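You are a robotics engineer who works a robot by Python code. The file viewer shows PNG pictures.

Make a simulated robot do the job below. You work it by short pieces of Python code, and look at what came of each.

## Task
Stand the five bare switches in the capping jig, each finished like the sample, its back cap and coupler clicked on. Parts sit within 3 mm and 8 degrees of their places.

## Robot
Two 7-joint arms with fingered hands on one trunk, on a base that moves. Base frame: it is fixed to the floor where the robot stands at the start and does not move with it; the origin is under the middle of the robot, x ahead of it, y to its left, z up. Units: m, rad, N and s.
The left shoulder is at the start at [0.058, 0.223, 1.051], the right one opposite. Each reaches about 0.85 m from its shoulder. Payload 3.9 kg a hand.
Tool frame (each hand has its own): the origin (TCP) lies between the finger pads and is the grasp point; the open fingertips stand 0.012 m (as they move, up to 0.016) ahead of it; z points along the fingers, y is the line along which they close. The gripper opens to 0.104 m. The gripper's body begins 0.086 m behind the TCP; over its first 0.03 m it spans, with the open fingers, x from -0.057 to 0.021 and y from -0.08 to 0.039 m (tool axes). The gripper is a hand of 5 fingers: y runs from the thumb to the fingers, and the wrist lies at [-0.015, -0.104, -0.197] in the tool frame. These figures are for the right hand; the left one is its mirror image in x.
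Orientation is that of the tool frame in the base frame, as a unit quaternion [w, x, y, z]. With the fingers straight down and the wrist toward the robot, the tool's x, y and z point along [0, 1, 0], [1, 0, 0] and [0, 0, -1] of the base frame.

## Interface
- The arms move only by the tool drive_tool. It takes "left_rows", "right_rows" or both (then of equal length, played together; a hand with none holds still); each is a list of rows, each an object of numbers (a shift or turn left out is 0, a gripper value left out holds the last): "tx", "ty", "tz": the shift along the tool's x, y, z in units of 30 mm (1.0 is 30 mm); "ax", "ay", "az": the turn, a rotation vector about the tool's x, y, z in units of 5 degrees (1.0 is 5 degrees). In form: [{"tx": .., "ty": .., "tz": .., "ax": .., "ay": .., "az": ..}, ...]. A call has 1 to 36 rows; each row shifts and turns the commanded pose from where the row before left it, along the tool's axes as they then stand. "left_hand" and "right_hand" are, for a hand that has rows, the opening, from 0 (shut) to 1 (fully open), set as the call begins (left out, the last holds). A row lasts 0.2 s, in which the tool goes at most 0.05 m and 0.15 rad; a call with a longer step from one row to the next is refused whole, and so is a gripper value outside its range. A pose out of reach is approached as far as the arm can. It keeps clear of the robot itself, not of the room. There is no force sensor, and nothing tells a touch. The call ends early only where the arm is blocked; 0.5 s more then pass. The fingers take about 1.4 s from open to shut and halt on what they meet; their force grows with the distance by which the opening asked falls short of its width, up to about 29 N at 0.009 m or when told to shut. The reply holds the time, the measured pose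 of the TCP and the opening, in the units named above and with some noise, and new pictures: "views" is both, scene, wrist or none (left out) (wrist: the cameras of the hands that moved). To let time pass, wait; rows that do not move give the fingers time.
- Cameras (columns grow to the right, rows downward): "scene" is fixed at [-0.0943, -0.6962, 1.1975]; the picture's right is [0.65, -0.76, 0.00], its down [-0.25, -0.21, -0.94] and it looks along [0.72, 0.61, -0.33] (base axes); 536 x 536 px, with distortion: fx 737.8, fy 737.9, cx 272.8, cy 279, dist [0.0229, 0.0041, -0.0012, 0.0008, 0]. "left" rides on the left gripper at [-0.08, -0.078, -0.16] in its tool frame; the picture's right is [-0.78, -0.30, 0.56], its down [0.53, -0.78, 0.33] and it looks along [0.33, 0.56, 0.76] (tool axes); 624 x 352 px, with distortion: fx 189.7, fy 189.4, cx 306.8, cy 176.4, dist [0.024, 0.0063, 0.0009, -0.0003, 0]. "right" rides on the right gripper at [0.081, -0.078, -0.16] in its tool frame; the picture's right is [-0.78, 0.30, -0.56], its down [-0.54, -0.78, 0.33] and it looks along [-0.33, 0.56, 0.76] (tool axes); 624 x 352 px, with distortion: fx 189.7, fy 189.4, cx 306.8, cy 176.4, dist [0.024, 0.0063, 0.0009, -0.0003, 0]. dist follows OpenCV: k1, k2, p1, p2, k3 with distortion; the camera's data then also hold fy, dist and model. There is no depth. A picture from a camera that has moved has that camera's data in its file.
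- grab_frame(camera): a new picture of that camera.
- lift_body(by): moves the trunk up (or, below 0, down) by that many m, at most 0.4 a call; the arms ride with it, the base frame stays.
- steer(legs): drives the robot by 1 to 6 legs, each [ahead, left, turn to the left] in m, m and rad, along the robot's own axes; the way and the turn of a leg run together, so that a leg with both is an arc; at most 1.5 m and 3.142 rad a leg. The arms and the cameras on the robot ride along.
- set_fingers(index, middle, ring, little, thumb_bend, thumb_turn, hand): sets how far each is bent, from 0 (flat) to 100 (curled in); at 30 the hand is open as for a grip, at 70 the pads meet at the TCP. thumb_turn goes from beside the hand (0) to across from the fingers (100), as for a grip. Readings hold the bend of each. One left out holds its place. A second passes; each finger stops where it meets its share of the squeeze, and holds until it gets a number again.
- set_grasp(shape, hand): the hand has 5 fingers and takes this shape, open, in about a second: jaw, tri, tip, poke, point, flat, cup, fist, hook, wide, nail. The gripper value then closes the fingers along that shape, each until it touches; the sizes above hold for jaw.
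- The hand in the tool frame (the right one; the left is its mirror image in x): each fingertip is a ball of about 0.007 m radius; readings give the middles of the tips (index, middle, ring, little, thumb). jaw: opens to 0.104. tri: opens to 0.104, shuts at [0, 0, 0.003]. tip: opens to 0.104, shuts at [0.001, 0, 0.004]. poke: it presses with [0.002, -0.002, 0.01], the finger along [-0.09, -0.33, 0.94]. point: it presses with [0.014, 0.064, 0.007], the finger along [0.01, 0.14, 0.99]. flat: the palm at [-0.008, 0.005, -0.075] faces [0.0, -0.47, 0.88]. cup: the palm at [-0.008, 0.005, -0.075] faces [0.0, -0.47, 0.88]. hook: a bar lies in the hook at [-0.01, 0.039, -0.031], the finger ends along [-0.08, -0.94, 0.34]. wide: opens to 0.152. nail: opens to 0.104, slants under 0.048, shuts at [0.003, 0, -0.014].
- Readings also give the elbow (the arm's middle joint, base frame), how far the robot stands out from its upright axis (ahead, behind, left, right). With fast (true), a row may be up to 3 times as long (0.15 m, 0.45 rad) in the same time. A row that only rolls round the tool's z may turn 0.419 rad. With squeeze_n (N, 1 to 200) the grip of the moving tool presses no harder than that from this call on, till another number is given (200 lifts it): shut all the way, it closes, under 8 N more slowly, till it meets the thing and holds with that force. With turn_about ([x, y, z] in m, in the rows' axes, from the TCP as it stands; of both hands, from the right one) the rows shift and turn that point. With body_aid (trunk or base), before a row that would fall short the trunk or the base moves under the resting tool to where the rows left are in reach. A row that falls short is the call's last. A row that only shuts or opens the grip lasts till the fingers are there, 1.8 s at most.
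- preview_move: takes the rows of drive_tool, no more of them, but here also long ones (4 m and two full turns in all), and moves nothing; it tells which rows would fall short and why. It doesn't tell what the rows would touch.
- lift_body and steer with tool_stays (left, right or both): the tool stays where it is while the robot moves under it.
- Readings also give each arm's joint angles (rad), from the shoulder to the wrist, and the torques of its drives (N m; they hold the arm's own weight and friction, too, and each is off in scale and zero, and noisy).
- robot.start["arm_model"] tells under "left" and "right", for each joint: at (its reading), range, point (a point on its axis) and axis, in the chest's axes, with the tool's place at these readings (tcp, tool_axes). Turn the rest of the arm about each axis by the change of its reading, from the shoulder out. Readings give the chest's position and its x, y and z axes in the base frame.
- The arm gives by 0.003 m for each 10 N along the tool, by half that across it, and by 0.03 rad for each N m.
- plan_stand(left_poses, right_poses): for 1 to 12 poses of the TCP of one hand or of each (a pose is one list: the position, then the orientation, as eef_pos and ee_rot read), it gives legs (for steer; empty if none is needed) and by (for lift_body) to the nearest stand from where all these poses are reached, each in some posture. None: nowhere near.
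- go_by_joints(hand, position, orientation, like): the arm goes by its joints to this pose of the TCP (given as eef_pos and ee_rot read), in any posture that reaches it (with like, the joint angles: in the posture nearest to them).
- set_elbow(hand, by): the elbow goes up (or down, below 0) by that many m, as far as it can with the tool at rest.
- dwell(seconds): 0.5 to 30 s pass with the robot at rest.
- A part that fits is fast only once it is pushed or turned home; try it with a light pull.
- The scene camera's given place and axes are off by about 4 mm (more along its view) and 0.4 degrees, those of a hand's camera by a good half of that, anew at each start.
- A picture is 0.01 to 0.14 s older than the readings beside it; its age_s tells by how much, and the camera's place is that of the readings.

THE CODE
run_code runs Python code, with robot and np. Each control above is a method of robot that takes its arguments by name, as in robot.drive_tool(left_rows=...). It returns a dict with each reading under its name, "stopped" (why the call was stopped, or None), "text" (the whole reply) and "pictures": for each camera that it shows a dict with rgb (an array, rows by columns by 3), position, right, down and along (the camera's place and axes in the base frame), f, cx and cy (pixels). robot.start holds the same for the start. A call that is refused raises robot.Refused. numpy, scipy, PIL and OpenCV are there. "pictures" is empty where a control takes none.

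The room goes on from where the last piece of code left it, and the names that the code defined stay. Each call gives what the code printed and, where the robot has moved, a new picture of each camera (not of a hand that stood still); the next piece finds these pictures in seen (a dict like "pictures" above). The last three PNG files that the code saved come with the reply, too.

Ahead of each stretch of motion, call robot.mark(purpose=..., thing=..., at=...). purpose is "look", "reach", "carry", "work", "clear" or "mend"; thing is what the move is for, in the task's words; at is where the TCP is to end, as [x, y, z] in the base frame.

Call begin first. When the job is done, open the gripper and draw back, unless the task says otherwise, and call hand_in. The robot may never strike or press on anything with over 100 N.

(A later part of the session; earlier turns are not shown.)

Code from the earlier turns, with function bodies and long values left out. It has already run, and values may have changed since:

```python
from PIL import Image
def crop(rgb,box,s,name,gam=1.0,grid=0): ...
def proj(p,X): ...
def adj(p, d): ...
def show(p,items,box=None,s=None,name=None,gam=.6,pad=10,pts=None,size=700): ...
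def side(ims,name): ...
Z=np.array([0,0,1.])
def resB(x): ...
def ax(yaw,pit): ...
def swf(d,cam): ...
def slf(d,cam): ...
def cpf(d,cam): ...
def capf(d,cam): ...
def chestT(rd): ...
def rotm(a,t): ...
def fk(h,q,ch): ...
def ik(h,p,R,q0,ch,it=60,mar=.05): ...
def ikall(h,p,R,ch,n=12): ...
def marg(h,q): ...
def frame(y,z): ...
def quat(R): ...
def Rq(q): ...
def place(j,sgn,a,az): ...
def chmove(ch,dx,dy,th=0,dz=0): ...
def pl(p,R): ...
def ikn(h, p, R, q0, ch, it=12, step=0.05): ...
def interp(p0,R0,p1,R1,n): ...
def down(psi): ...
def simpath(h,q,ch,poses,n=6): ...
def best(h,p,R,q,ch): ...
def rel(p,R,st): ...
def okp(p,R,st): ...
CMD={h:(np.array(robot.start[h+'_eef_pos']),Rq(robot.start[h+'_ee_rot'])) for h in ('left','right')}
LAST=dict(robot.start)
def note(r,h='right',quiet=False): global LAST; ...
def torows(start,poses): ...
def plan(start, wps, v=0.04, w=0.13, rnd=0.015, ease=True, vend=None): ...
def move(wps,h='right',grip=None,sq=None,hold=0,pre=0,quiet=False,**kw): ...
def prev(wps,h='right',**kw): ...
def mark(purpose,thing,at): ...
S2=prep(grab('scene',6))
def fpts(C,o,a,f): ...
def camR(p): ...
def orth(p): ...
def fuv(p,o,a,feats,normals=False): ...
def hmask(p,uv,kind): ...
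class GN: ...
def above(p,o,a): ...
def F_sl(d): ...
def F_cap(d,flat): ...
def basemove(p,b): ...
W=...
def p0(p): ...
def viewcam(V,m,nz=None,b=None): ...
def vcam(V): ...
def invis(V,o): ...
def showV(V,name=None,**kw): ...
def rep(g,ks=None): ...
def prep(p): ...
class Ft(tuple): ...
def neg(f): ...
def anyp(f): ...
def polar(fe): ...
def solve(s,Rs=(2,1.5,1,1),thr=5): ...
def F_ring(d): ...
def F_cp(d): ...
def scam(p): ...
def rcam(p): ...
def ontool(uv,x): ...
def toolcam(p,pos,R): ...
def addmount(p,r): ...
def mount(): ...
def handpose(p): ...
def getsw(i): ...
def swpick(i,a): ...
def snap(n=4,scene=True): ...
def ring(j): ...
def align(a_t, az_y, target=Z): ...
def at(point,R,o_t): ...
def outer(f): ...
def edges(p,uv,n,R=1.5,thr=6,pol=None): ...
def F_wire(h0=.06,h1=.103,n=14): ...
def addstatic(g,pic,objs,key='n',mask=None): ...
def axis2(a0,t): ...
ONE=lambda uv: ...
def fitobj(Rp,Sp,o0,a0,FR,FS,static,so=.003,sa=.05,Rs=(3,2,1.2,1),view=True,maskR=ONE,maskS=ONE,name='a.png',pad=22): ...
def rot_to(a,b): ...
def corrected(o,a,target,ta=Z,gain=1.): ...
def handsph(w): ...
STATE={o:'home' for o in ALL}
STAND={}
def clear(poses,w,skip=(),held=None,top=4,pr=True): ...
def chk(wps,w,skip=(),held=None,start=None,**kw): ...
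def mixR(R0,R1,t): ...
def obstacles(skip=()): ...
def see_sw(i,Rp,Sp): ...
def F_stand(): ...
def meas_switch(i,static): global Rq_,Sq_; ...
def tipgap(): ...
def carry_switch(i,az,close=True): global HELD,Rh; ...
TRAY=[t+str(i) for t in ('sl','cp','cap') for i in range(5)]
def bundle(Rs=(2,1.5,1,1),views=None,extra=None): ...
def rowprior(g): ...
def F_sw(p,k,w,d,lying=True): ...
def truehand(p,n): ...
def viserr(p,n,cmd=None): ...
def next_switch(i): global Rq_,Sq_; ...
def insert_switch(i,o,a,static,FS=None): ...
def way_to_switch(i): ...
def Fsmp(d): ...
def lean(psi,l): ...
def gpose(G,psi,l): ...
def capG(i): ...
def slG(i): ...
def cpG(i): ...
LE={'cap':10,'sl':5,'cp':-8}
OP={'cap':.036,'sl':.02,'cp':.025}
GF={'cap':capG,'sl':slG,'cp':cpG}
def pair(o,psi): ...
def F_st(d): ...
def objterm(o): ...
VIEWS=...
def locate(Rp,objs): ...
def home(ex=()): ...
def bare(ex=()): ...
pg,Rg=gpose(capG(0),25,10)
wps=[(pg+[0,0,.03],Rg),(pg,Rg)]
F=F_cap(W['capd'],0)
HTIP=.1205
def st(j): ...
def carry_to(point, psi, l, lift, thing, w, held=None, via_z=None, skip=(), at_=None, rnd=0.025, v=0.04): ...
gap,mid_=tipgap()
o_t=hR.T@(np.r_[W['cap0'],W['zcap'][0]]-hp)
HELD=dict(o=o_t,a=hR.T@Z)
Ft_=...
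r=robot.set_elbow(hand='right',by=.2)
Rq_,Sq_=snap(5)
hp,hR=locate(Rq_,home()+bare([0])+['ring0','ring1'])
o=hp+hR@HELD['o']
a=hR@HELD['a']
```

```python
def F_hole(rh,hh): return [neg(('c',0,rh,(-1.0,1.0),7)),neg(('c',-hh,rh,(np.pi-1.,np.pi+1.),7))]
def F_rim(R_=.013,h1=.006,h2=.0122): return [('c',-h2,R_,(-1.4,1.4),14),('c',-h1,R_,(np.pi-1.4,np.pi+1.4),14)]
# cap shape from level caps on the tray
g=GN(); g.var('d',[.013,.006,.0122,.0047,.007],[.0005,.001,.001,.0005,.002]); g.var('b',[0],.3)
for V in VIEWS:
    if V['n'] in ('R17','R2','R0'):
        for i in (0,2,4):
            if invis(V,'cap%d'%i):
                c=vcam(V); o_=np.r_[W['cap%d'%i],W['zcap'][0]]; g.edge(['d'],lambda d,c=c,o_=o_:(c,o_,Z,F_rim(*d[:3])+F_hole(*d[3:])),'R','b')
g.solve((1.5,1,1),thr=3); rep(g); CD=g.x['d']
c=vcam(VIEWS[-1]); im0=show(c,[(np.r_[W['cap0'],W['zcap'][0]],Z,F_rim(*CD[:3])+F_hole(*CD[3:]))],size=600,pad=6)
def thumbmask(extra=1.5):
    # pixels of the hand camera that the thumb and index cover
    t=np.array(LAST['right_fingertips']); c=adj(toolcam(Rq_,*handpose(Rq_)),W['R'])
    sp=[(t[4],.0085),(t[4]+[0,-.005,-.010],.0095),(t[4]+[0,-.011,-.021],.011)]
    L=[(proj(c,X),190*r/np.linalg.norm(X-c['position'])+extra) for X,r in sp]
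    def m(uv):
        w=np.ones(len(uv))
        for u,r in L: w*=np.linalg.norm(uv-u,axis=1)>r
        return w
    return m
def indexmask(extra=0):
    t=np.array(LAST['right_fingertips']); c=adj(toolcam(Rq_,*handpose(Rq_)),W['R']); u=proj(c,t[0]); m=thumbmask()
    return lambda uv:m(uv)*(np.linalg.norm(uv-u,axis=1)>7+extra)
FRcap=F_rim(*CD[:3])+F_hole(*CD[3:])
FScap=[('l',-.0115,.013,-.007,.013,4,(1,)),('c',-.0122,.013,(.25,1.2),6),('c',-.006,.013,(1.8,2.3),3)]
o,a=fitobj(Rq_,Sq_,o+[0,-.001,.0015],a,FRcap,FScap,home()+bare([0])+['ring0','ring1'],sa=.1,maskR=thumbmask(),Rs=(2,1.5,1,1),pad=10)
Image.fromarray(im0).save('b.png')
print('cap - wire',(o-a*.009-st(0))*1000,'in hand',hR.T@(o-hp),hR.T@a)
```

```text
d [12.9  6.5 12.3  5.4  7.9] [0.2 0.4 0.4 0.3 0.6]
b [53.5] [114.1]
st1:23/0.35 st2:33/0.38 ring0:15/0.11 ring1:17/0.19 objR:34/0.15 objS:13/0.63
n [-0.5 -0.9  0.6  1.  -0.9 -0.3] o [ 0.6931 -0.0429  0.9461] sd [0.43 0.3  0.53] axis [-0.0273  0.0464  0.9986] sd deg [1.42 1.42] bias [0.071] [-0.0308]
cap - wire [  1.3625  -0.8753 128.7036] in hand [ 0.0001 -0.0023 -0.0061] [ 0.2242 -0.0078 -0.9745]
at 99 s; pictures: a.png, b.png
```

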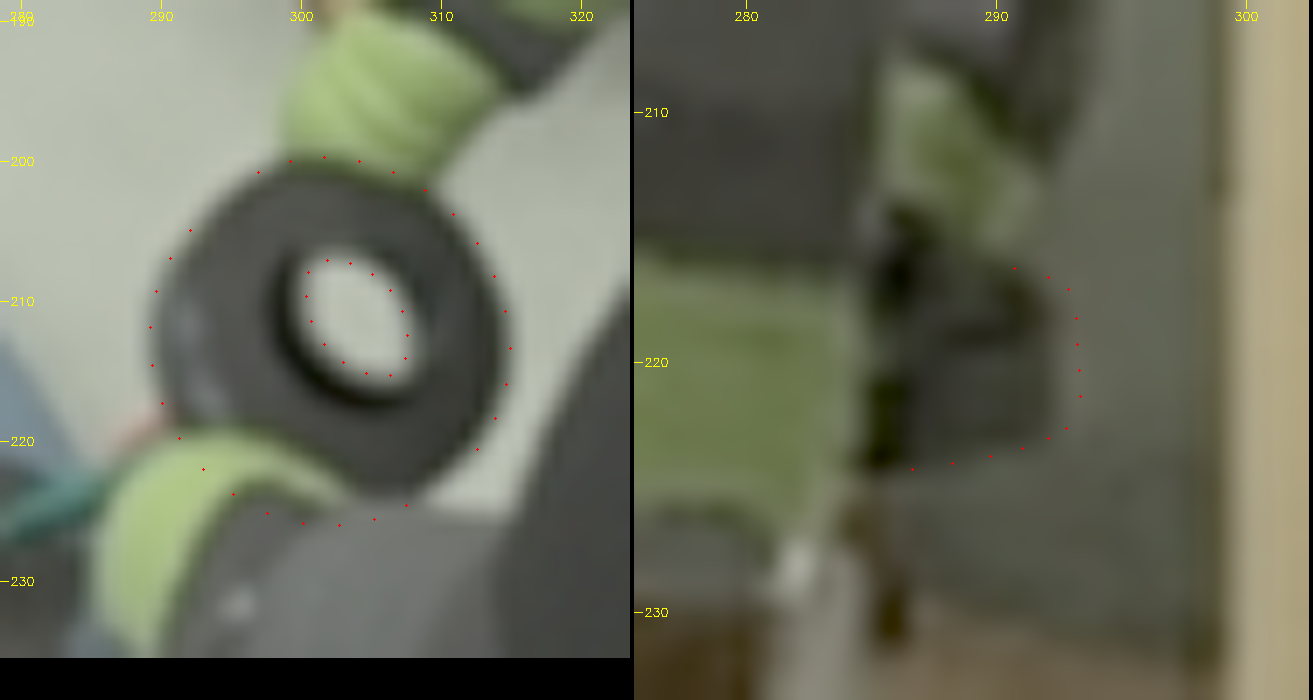

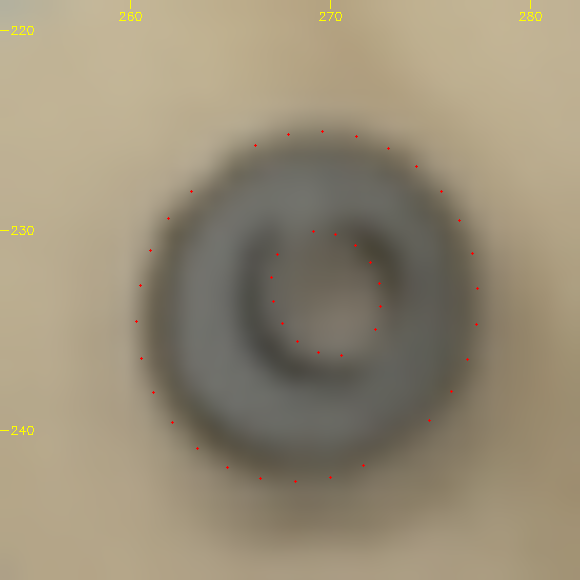

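```python
HELD=dict(o=hR.T@(o-hp),a=hR.T@a)
p,R=CMD['right']; p1=p+[-.0012,.0007,0]
wps=[(p1-[0,0,.002],R),(p1-[0,0,.076],R)]
chk(wps,.024,skip=('st0',),rnd=.002); t=prev(wps,rnd=.002)
mark('carry','first back cap down the leads',wps[-1][0])
move([(p1-[0,0,.002],R),(p1-[0,0,.022],R)],v=.008,rnd=.002)
move([(p1-[0,0,.076],R)],v=.015)
Rq_,Sq_=snap(5); hp,hR=locate(Rq_,home()+bare([0])+['ring1']); print(LAST['right_fingertips'],LAST['right_elbow'])
o=hp+hR@HELD['o']; a=hR@HELD['a']
o,a=fitobj(Rq_,Sq_,o,a,FRcap,FScap,home()+bare([0])+['ring1'],sa=.05,maskR=thumbmask(),Rs=(2,1.5,1,1),pad=25)
print('cap - wire',(o-a*.0122-st(0))*1000,'in hand',hR.T@(o-hp),hR.T@a)
```

```text
clear mm: st1-lD 17.8 @15, ring0-ixT 31.7 @15, sample-mP 46.2 @0, table-ixT 46.3 @15 of 16
4 rows: every row is in reach
right fingertips at the last pose, as now bent (base frame): [[0.707, -0.033, 0.862], [0.698, -0.058, 0.921], [0.704, -0.075, 0.925], [0.709, -0.087, 0.929], [0.674, -0.048, 0.863]]
t 101.2 stop None p [ 0.6945 -0.0409  0.9171] err mm [ 1.1 -0.1 -2.4] deg [-0.01  0.12 -0.07] w 0.0195 q [ 2.38  0.71 -2.38  1.57  2.28 -0.62 -0.04]
t 103.0 stop None p [ 0.6935 -0.0411  0.8648] err mm [ 0.1 -0.3 -0.7] deg [-0.11  0.18 -0.06] w 0.0195 q [ 2.2   0.77 -2.25  1.59  2.05 -0.58  0.06]
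cam-based err mm [-1.7  0.3 -1.5] deg [-0.13  0.06 -0.11]
loc 77 pts; n [ 0.7 -1.6  0.1  0.5  0.4 -0.7] sd [0.3  0.27 0.43] hand err [-0.2  1.  -0.5] [-0.15  0.02 -0.07]
[[-0.0005, 0.0152, 0.0046], [-0.0082, -0.0031, -0.0577], [-0.0242, -0.0044, -0.0653], [-0.0366, -0.0048, -0.0706], [0.0003, -0.02, 0.0031]] [0.3584, -0.2567, 1.1479]
st1:31/0.37 st2:33/0.36 ring1:13/0.24 objR:23/0.29 objS:9/0.09
n [ 0.7 -1.6  0.1  0.6  0.5 -0.8] o [ 0.691  -0.0417  0.8705] sd [0.44 0.41 0.53] axis [-0.07    0.0539  0.9961] sd deg [1.82 2.05] bias [0.2498] [0.1129]
cap - wire [-0.1465  0.1063 49.9159] in hand [ 0.0002 -0.0028 -0.0056] [ 0.2463 -0.0439 -0.9682]
at 103 s; pictures: scene, right, a.png
```

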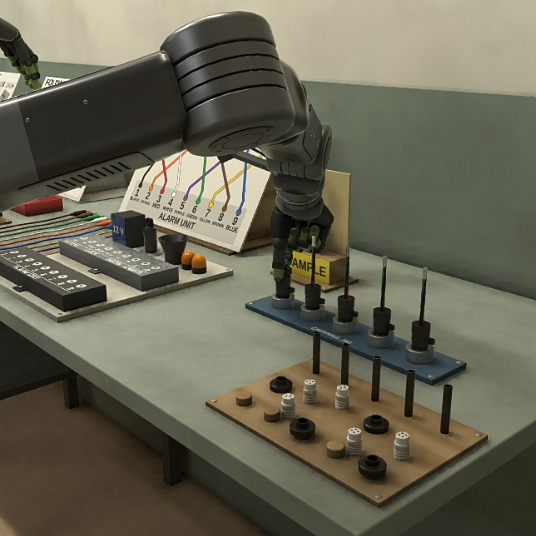

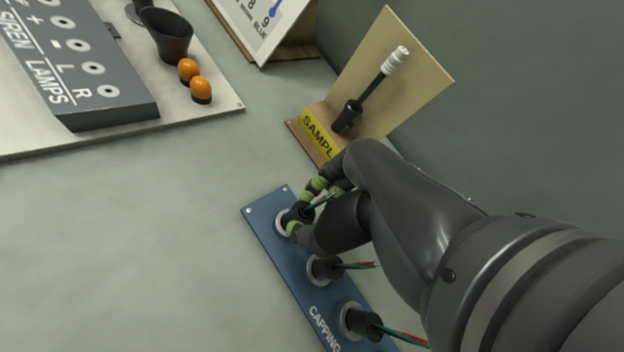

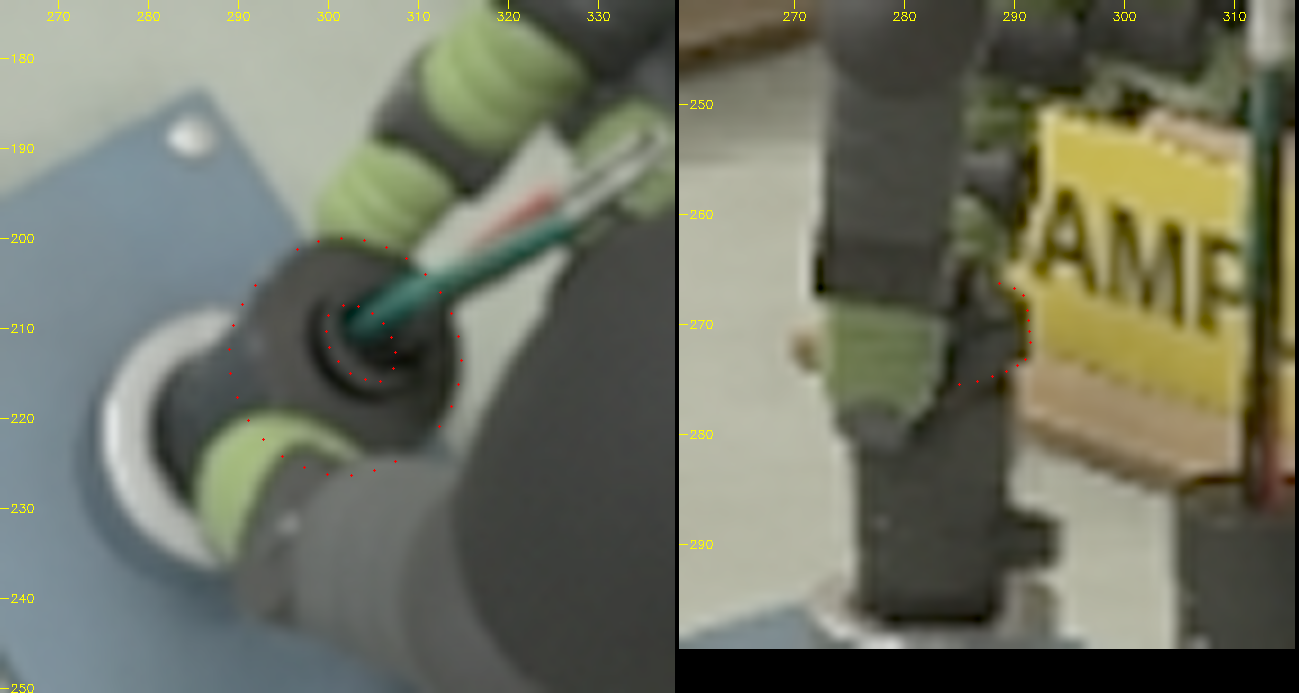

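```python
def wrench(r,ref):
    q=r['right_joint angles']; pp,RR,P,Ax=fk('right',q,chestT(r)); J=np.cross(Ax,pp-P)
    return np.linalg.lstsq(J,-(np.array(r['right_joint torques'])-np.array(ref['right_joint torques'])),rcond=None)[0].round(1)
ref=dict(LAST)
ob=o-a*.0122
pc,Rc_=corrected(ob,a,st(0)+[0,0,.0499],gain=.7)
mark('work','press the first back cap home',pc-[0,0,.011])
move([(pc-[0,0,.002],Rc_),(pc-[0,0,.0105],Rc_)],v=.003,rnd=.001,hold=1)
print('force',wrench(LAST,ref),LAST['right_fingertips'])
Rq_,Sq_=snap(5); hp,hR=locate(Rq_,home()+bare([0])+['ring1'])
o=hp+hR@HELD['o']; a=hR@HELD['a']
o,a=fitobj(Rq_,Sq_,o,a,F_rim(*CD[:3]),FScap,home()+bare([0])+['ring1'],sa=.05,maskR=thumbmask(),Rs=(2,1.5,1,1),pad=25)
print('cap - wire',(o-a*.0122-st(0))*1000,'in hand',hR.T@(o-hp),hR.T@a)
```

```text
t 104.5 stop None p [ 0.6932 -0.0393  0.8561] err mm [-0.7  1.8  1.2] deg [ 0.13  0.09 -0.18] w 0.0197 q [ 2.13  0.77 -2.19  1.53  2.13 -0.63 -0.01]
force [ 0.2 -0.2  2.9] [[-0.0005, 0.0152, 0.0046], [-0.0082, -0.0031, -0.0577], [-0.0242, -0.0044, -0.0653], [-0.0366, -0.0048, -0.0706], [0.0003, -0.02, 0.0031]]
cam-based err mm [0.7 1.1 1.6] deg [ 0.03 -0.06 -0.1 ]
loc 66 pts; n [-0.9 -0.4  0.  -0.4 -0.5  0.4] sd [0.29 0.25 0.42] hand err [0.2 2.  1.4] [ 0.04 -0.02 -0.12]
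st1:30/0.30 st2:26/0.38 ring1:10/0.26 objR:15/0.20 objS:9/0.24
n [-0.9 -0.4  0.  -0.5 -0.7  0.4] o [ 0.6929 -0.042   0.8637] sd [0.59 0.54 0.64] axis [0.0167 0.0064 0.9998] sd deg [2.55 2.5 ] bias [0.0173] [0.0142]
cap - wire [ 0.7285  0.3869 43.0238] in hand [-0.0004 -0.0024 -0.0076] [ 0.225  -0.0118 -0.9743]
at 105 s; pictures: scene, right, a.png
```

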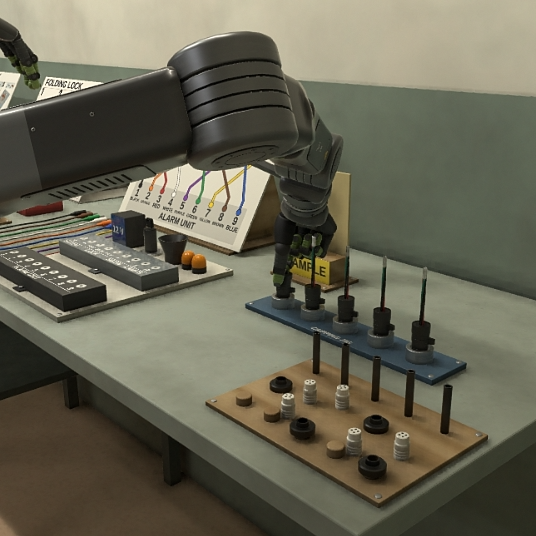

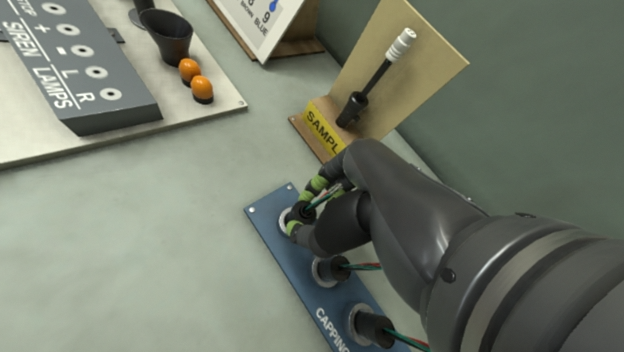

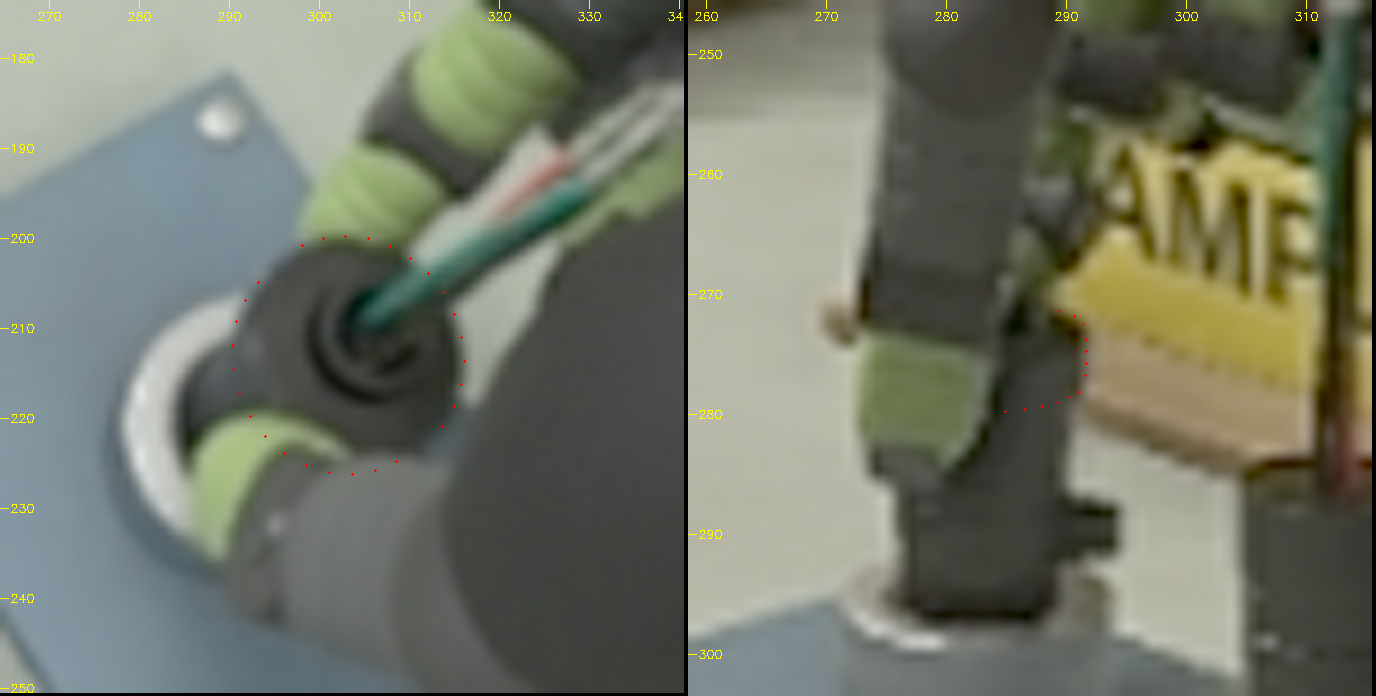

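```python
Sa=Sq_; p,R=CMD['right']
mark('work','light pull on the first back cap',p+[0,0,.007])
move([(p+[0,0,.007],R)],v=.004)
Rq_,Sq_=snap(4); print(LAST['right_fingertips'])
def box_of(j,h0=0.,h1=.135,half=22):
    u0=proj(scam(S2),st(j)+[0,0,h0]); u1=proj(scam(S2),st(j)+[0,0,h1]); return (int(u0[0]-half),int(u1[1]-4),int(u0[0]+half),int(u0[1]+4))
b=box_of(0,0,.08)
side([crop(Sa['rgb'],b,14,None,.55,10),crop(Sq_['rgb'],b,14,None,.55,10)],'a.png')
```

```text
t 105.6 stop None p [ 0.6933 -0.042   0.8613] err mm [-0.6 -0.9 -0.6] deg [-0.03  0.05 -0.18] w 0.0192 q [ 2.14  0.78 -2.19  1.53  2.12 -0.65 -0.  ]
cam-based err mm [-0.3 -0.4 -0.4] deg [ 0.01  0.01 -0.18]
[[-0.0005, 0.0152, 0.0046], [-0.0082, -0.0031, -0.0577], [-0.0242, -0.0044, -0.0653], [-0.0366, -0.0048, -0.0706], [0.0003, -0.02, 0.0031]]
at 106 s; pictures: scene, right, a.png
```

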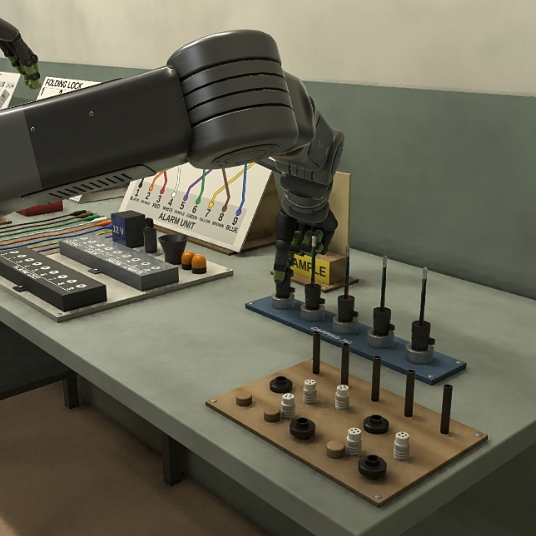

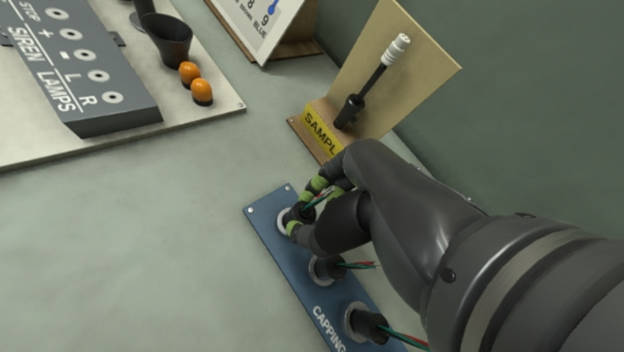

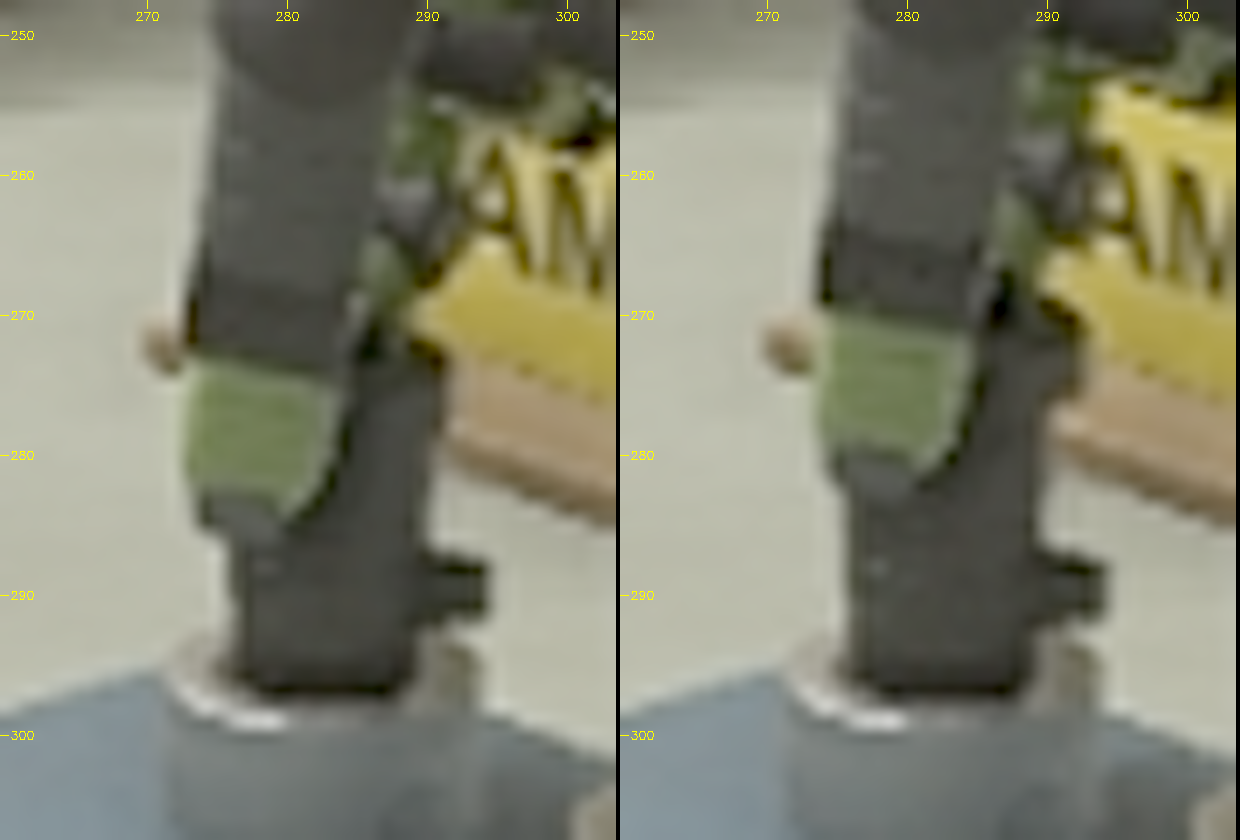

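```python
hp,hR=locate(Rq_,home()+bare([0])+['ring1'])
o,a=fitobj(Rq_,Sq_,hp+hR@np.array([0,-.0024,-.007]),Z,F_rim(*CD[:3]),FScap,home()+bare([0])+['ring1'],sa=.04,maskR=thumbmask(),Rs=(2,1.5,1,1),view=False)
print('cap - wire',(o-a*.0122-st(0))*1000,'in hand',hR.T@(o-hp),hR.T@a)
p,R=CMD['right']
mark('work','press the first back cap home',p+[0,0,.007])
move([(p-[0,0,.005],R)],v=.003)
move([],grip=.032/.104,hold=1)
Rq_,Sq_=snap(4); hp,hR=locate(Rq_,home()+bare([0])+['ring1'])
o,a=fitobj(Rq_,Sq_,st(0)+[0,0,.055],Z,F_rim(*CD[:3]),FScap,home()+bare([0])+['ring1'],sa=.04,maskR=thumbmask(),Rs=(2,1.5,1,1),pad=25)
print('cap - wire',(o-a*.0122-st(0))*1000,'in hand',hR.T@(o-hp),hR.T@a,LAST['right_fingertips'])
```

```text
loc 69 pts; n [-0.1 -0.8  0.2  0.2 -0.1 -0.1] sd [0.3  0.27 0.43] hand err [ 0.2  0.3 -0.2] [ 0.02  0.01 -0.16]
st1:29/0.39 st2:29/0.33 ring1:11/0.22 objR:14/0.21 objS:10/0.19
n [-0.1 -0.8  0.2  0.3 -0.2 -0.3] o [ 0.693  -0.044   0.8677] sd [0.6  0.45 0.54] axis [-0.0026 -0.0051  1.    ] sd deg [2.07 2.06] bias [0.0775] [0.0171]
cap - wire [ 1.0507 -1.5581 47.0338] in hand [-0.0011 -0.0025 -0.0063] [ 0.2225 -0.0347 -0.9743]
t 106.5 stop None p [ 0.6934 -0.0416  0.858 ] err mm [-0.5 -0.5  1.1] deg [-0.03  0.05 -0.18] w 0.0194 q [ 2.13  0.78 -2.19  1.53  2.12 -0.64 -0.  ]
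t 108.6 stop None p [ 0.6933 -0.0413  0.8581] err mm [-0.6 -0.2  1.2] deg [-0.03  0.05 -0.18] w 0.0327 q [ 2.13  0.78 -2.19  1.53  2.12 -0.64  0.  ]
cam-based err mm [-0.1 -0.3 -0.1] deg [ 0.03 -0.01 -0.19]
loc 66 pts; n [-0.6 -1.1 -0.1 -0.1 -0.4  0.1] sd [0.29 0.26 0.43] hand err [0.  0.9 0.2] [ 0.04  0.01 -0.19]
st1:29/0.32 st2:27/0.39 ring1:10/0.24 objR:17/0.31 objS:11/0.22
n [-0.6 -1.1 -0.1 -0.1 -0.5 -0. ] o [ 0.6916 -0.0427  0.8635] sd [0.54 0.46 0.61] axis [-0.0042 -0.0049  1.    ] sd deg [2.12 2.07] bias [0.0239] [-0.0177]
cap - wire [-0.3147 -0.2377 42.9024] in hand [ 0.0001 -0.0033 -0.0064] [ 0.2237 -0.0359 -0.974 ] [[0.0002, 0.0231, 0.0041], [-0.0093, -0.0036, -0.0476], [-0.0255, -0.0074, -0.0557], [-0.0364, -0.0082, -0.0619], [0.0003, -0.0246, 0.0039]]
at 109 s; pictures: scene, right, a.png
```

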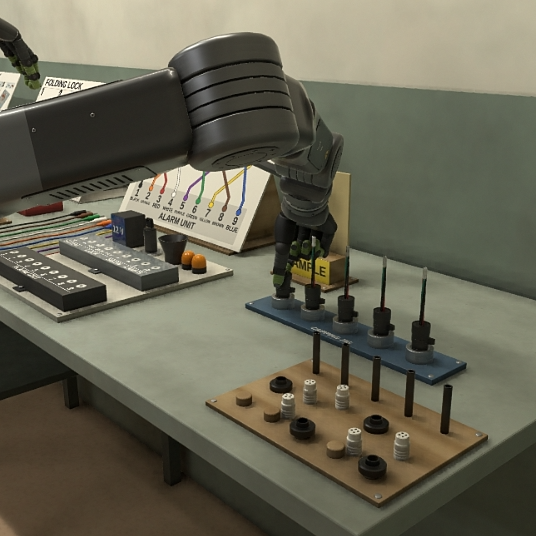

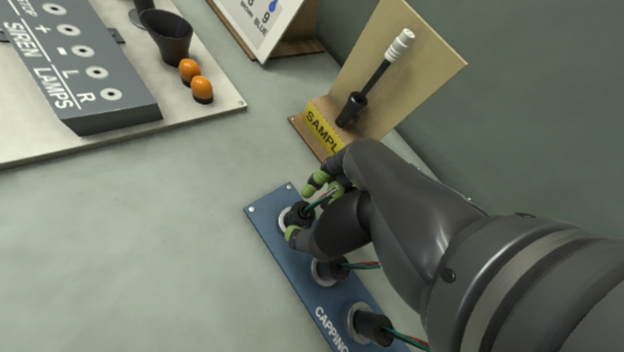

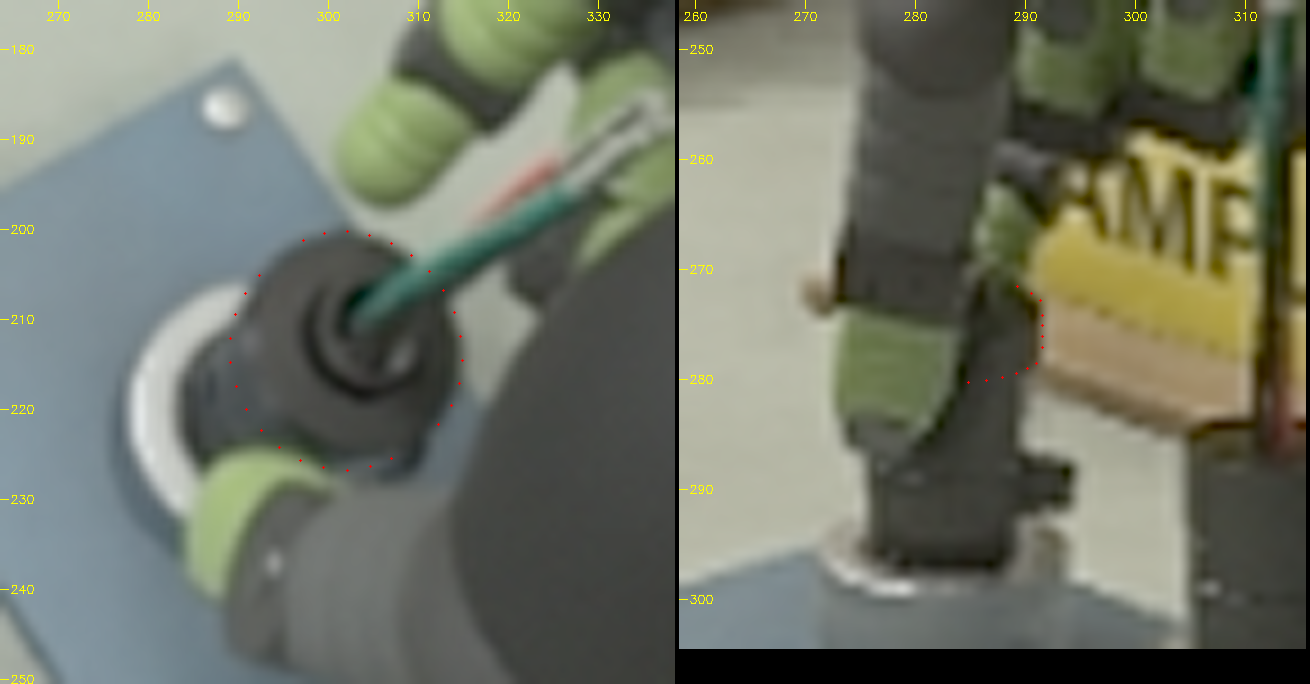

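```python
ball=hp+hR@np.array([0,-.001,.0038]); tgt=np.r_[st(0)[:2],o[2]+.0015]; d=tgt-ball; print(d*1000)
p,R=CMD['right']
move([(p+d+[0,0,.0008],R)],v=.008)
move([],grip=.006/.104,sq=6,hold=2); print(LAST['right_fingertips'],tipgap())
Rq_,Sq_=snap(4); hp,hR=locate(Rq_,home()+bare([0])+['ring1'])
print('ball - cap top',(hp+hR@tipgap()[1]-np.r_[st(0)[:2],o[2]])*1000)
side([crop(Rq_['rgb'],(270,175,345,250),10,None,.55,10),crop(Sq_['rgb'],box_of(0,0,.08),14,None,.55,10)],'a.png')
```

```text
[-0.5172 -2.5177 11.5535]
t 109.7 stop None p [ 0.6927 -0.0444  0.8711] err mm [-0.6 -0.7  1.8] deg [-0.03  0.05 -0.18] w 0.0327 q [ 2.15  0.78 -2.17  1.53  2.12 -0.67  0.  ]
t 111.3 stop None p [ 0.6933 -0.0429  0.8696] err mm [-0.   0.8  0.3] deg [ 0.1  -0.17 -0.21] w 0.0108 q [ 2.15  0.78 -2.17  1.53  2.12 -0.67  0.  ]
[[0.0009, 0.0079, 0.0029], [-0.0087, -0.0031, -0.0541], [-0.0259, -0.0054, -0.062], [-0.0353, -0.0068, -0.0667], [0.0017, -0.009, 0.0019]] (np.float64(0.0169), array([ 0.0013, -0.0005,  0.0024]))
cam-based err mm [-0.3  0.9  1. ] deg [ 0.04  0.04 -0.2 ]
loc 68 pts; n [ 0.2 -0.7  0.  -0.  -0.  -0.3] sd [0.31 0.31 0.47] hand err [0.2 1.3 1.3] [ 0.03  0.04 -0.19]
ball - cap top [0.2627 1.425  5.0432]
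at 111 s; pictures: scene, right, a.png
```

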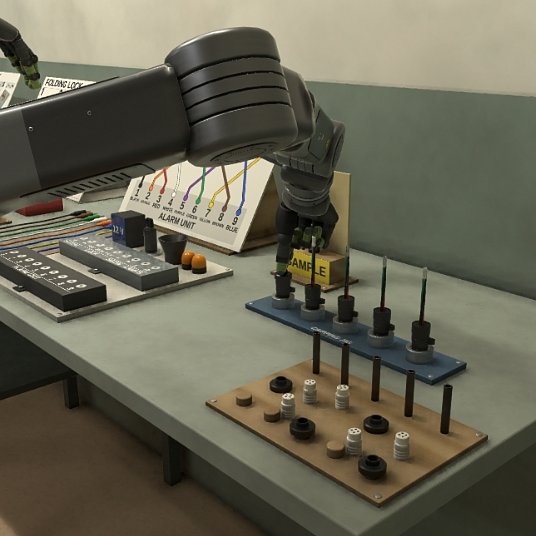

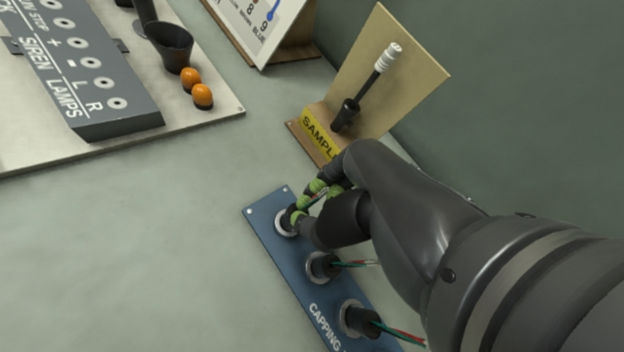

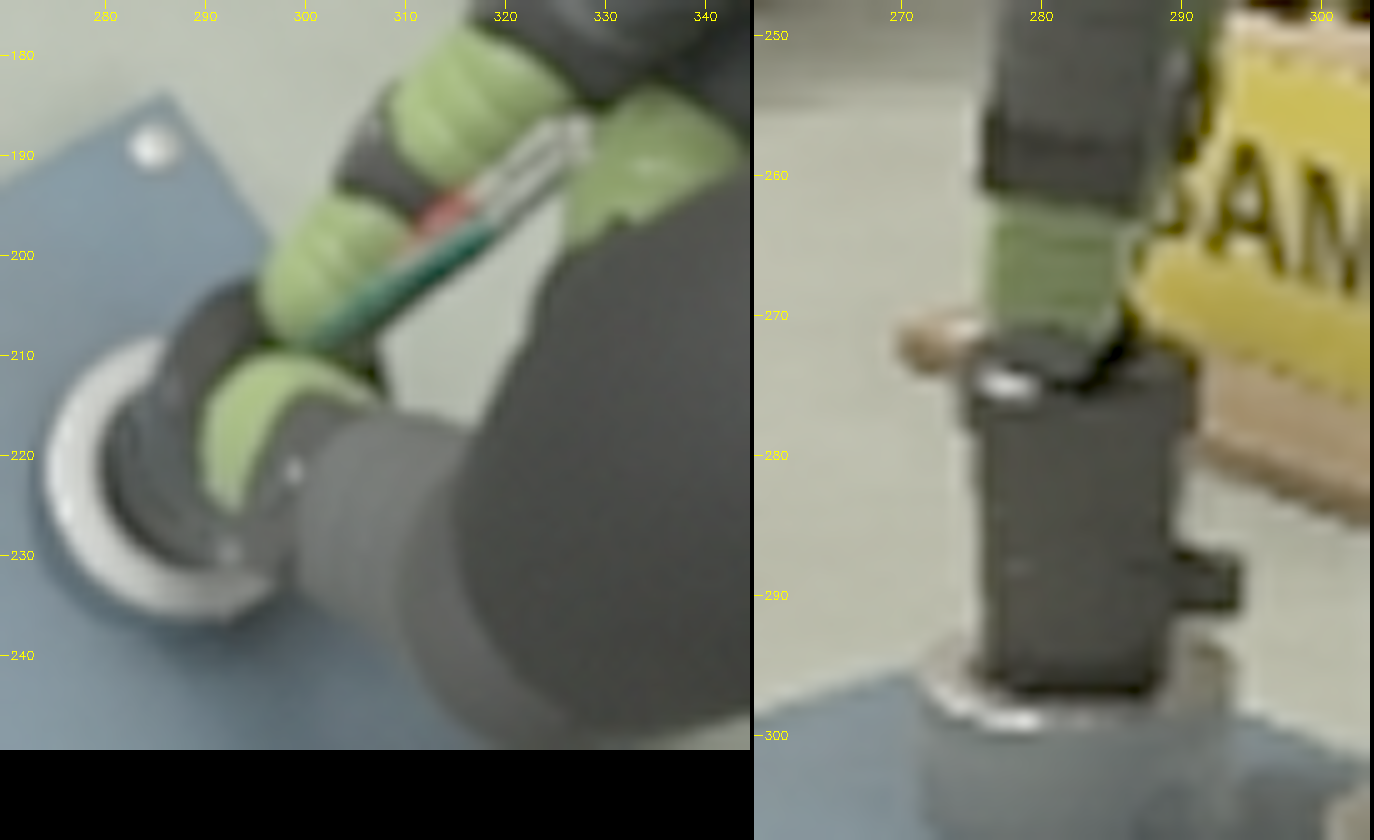

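```python
def FS_capfull(): return [('l',-.0115,.0129,-.007,.0129,4),('c',-.0122,.0129,(1.05,1.45),3),('c',-.0122,.0129,(-1.45,-1.05),3),('c',-.0062,.0129,(1.75,2.2),3),('c',-.0062,.0129,(-2.2,-1.75),3)]
ref=dict(LAST); Sa=Sq_; p,R=CMD['right']
move([(p-[0,0,.007],R)],v=.0025,hold=2,grip=.010/.104)
print('force',wrench(LAST,ref),LAST['right_fingertips'],tipgap())
Rq_,Sq_=snap(4); hp,hR=locate(Rq_,home()+bare([0])+['ring1'])
print('ball - cap top',(hp+hR@tipgap()[1]-np.r_[st(0)[:2],o[2]])*1000)
side([crop(Rq_['rgb'],(270,175,345,250),8,None,.55,10),crop(Sa['rgb'],box_of(0,0,.08,16),14,None,.55,10),crop(Sq_['rgb'],box_of(0,0,.08,16),14,None,.55,10)],'a.png')
```

```text
t 113.2 stop None p [ 0.6938 -0.045   0.8674] err mm [ 0.5 -1.3  5.1] deg [ 0.13 -0.32 -0.22] w 0.0129 q [ 2.14  0.78 -2.17  1.52  2.12 -0.67 -0.  ]
force [1.  1.8 5.7] [[0.0011, 0.0082, 0.0019], [-0.0087, -0.0031, -0.0541], [-0.0251, -0.0055, -0.0616], [-0.0372, -0.0072, -0.067], [0.0014, -0.0095, 0.002]] (np.float64(0.0177), array([ 0.0013, -0.0006,  0.0019]))
cam-based err mm [-0.3  0.8  5.7] deg [ 0.02 -0.14 -0.11]
loc 69 pts; n [ 0.1 -0.6 -0.  -0.1  0.1 -0.2] sd [0.3  0.29 0.45] hand err [0.1 1.2 6. ] [ 0.01 -0.14 -0.11]
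ball - cap top [0.1162 1.1657 3.1286]
at 113 s; pictures: scene, a.png
```

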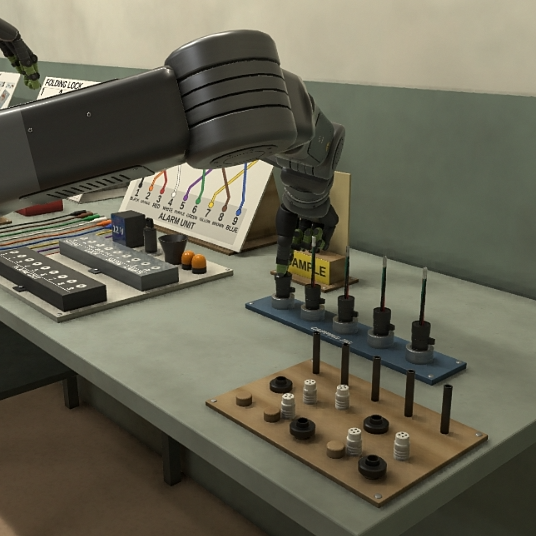

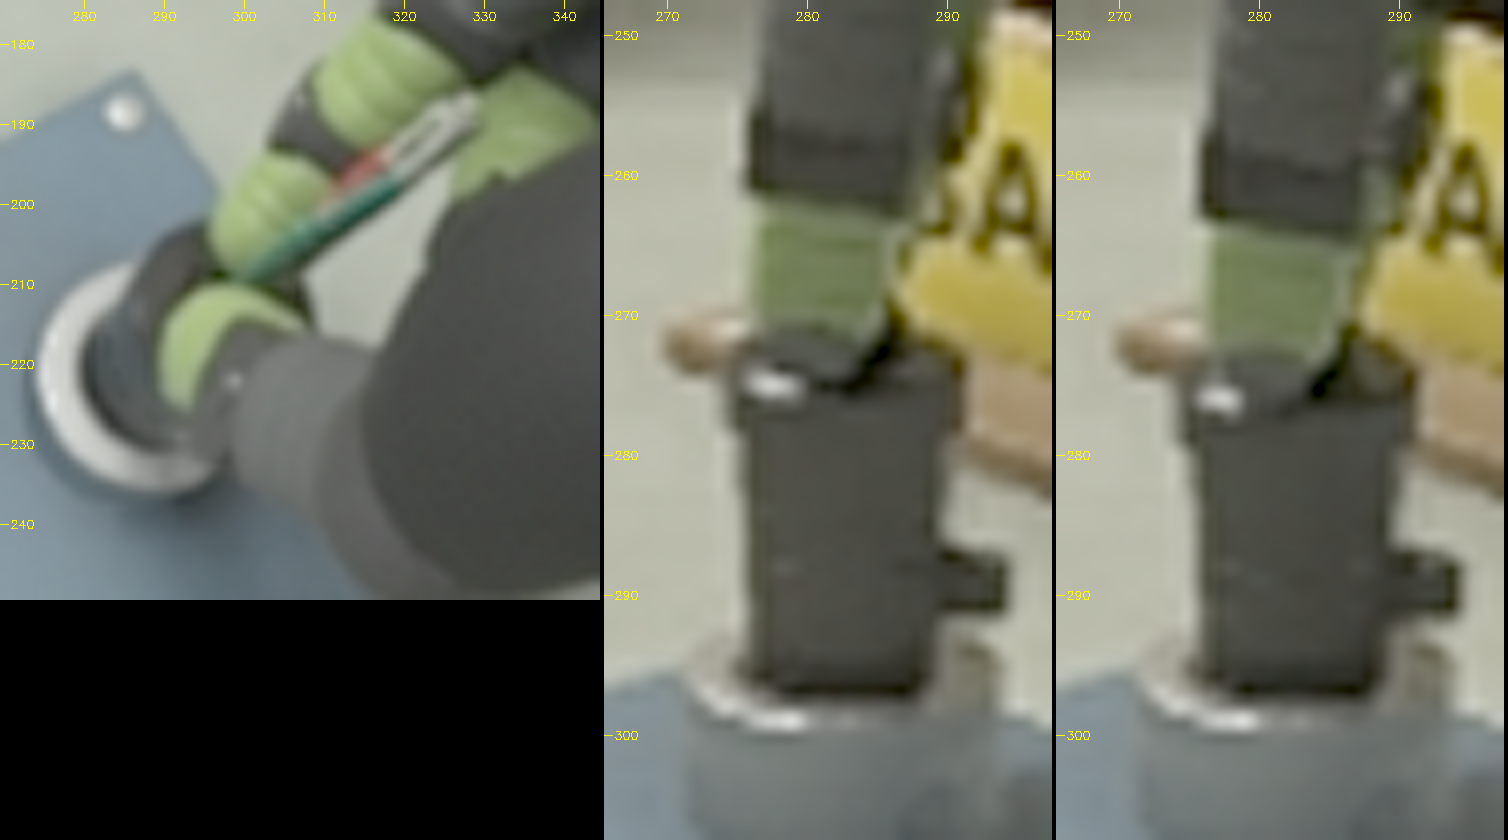

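```python
p,R=CMD['right']
mark('work','light pull on the first back cap',p-[0,0,.007])
move([(p+[0,0,.005],R)],grip=.034/.104,v=.005,hold=1)
move([(p+[0,-.0005,-.007],R)],v=.006)
move([],grip=0,sq=8,hold=1); print(tipgap())
Ra,Sa=snap(4)
p,R=CMD['right']
move([(p+[0,0,.006],R)],v=.003)
Rq_,Sq_=snap(4)
side([crop(Sa['rgb'],box_of(0,0,.08,16),14,None,.55,10),crop(Sq_['rgb'],box_of(0,0,.08,16),14,None,.55,10)],'a.png')
```

```text
t 114.5 stop None p [ 0.6933 -0.0441  0.8664] err mm [-0.  -0.4 -0.9] deg [ 0.03  0.15 -0.17] w 0.0353 q [ 2.14  0.78 -2.17  1.53  2.12 -0.67  0.  ]
t 115.7 stop None p [ 0.6937 -0.0445  0.8561] err mm [ 0.4 -0.3  0.8] deg [ 0.03  0.15 -0.17] w 0.034 q [ 2.12  0.79 -2.17  1.53  2.1  -0.65 -0.  ]
t 117.1 stop None p [ 0.6936 -0.0445  0.8559] err mm [ 0.3 -0.3  0.6] deg [ 0.03  0.15 -0.17] w 0.0213 q [ 2.12  0.79 -2.17  1.53  2.1  -0.65 -0.  ]
(np.float64(0.0351), array([-0.0002, -0.0015,  0.0036]))
cam-based err mm [ 0.5 -0.3 -0.7] deg [-0.03  0.04 -0.17]
t 118.1 stop None p [ 0.6921 -0.0441  0.8609] err mm [-1.2  0.1 -0.4] deg [ 0.03  0.15 -0.17] w 0.0199 q [ 2.13  0.79 -2.17  1.53  2.1  -0.66  0.  ]
cam-based err mm [-1.1  0.4  0.3] deg [ 0.04  0.05 -0.06]
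at 118 s; pictures: scene, right, a.png
```

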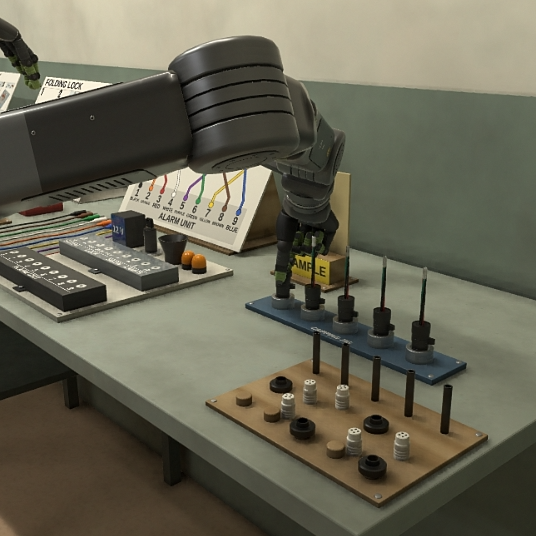

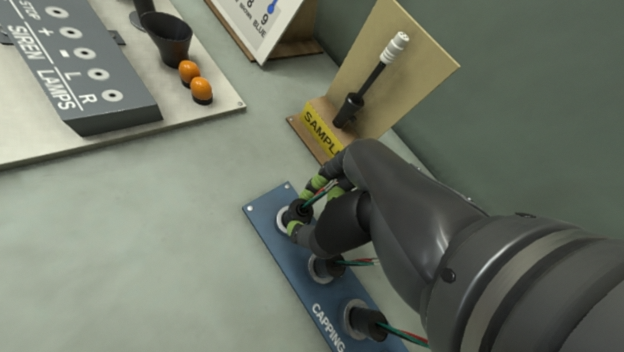

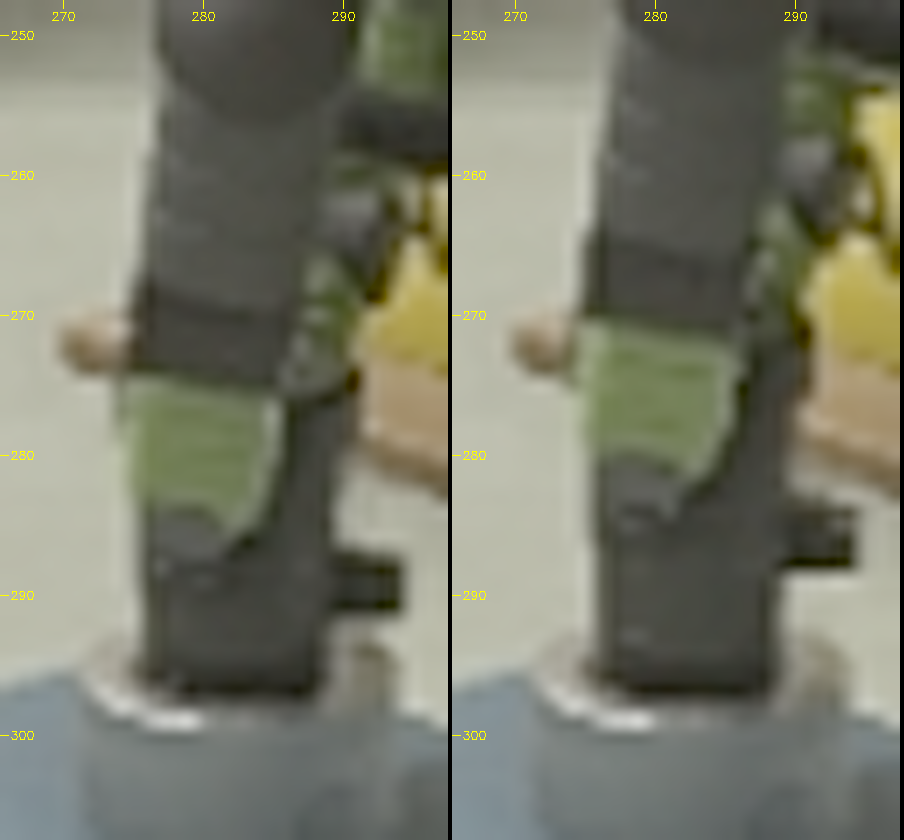

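```python
ERR={'tray':np.array([.0012,.0006,.0005])}
MIDY=-.0012
def way_to_part(G,psi,l,zsafe=.948,err=None):
    p,R=CMD['right']; pg,Rg=gpose(G,psi,l); pg=pg-Rg[:,1]*MIDY-(ERR['tray'] if err is None else err)
    zs=max(zsafe,p[2]+.02); dv=pg-p; dv[2]=0; n=np.linalg.norm(dv)
    return [(np.r_[p[:2],zs],R),(np.r_[(p+dv*(.06/n))[:2],zs],mixR(R,Rg,.3)),(np.r_[pg[:2],max(pg[2]+.05,.895)],Rg),(pg,Rg)]
def statics(j=None): return home()+bare([j])
def go_part(o,psi,j,thing,l=None,w=None,done='',zsafe=.948):
    global Rq_,Sq_,hp,hR
    t_=o[:-1]; i=int(o[-1]); l=LE[t_] if l is None else l; w=w or OP[t_]; G=GF[t_](i)
    wps=way_to_part(G,psi,l,zsafe)
    po=plan(CMD['right'],wps,rnd=.015,v=.005,w=.02,ease=False); c=clear(po[3:],w,skip=(o,'table')); t=prev(wps,rnd=.015)
    if c<.001 or 'every row' not in t: print('NOT MOVED'); return None
    mark('reach',thing,wps[-1][0])
    return wps
def check_part(o):
    global Rq_,Sq_,hp,hR
    t_=o[:-1]; i=int(o[-1]); G=GF[t_](i)
    Rq_,Sq_=snap(4); hp,hR=locate(Rq_,home([o])+bare()); gap,mid_=tipgap()
    off=hR.T@(G-hp)-mid_; print('part - pinch (tool mm)',(off*1000).round(1),'gap',gap,'elbow',LAST['right_elbow'])
    ks,fn=objterm(o); it=[fn(None,*[np.array(W[k],float) for k in ks])[1:]]
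    side([show(adj(Rq_,W['R']+locate.n),it,pad=25,size=650),show(scam(Sq_),it,pad=25,size=650)],'a.png'); return off
p,R=CMD['right']
move([(p-[0,0,.0055],R)],v=.003)
STAND[0]='cap'
mark('clear','first back cap, clicked on',np.r_[p[:2],.948])
move([],grip=.034/.104,hold=1)
wps=go_part('sl0',10,0,'first sleeve',w=.03)
```

```text
t 119.2 stop None p [ 0.6929 -0.0446  0.8552] err mm [-0.4 -0.4 -0.6] deg [ 0.03  0.15 -0.17] w 0.0199 q [ 2.13  0.78 -2.19  1.53  2.12 -0.64 -0.01]
t 120.9 stop None p [ 0.6929 -0.0447  0.8554] err mm [-0.4 -0.5 -0.4] deg [ 0.03  0.15 -0.17] w 0.0354 q [ 2.13  0.78 -2.19  1.53  2.12 -0.64 -0.01]
clear mm: st0-mD 5.9 @0, st1-ixT 13.9 @29, sl1-rD 25.5 @69, st2-rP 27.5 @38 of 70
11 rows: every row is in reach
right fingertips at the last pose, as now bent (base frame): [[0.572, -0.209, 0.85], [0.547, -0.227, 0.901], [0.547, -0.244, 0.908], [0.547, -0.256, 0.913], [0.524, -0.218, 0.851]]
at 121 s; pictures: scene, right
```

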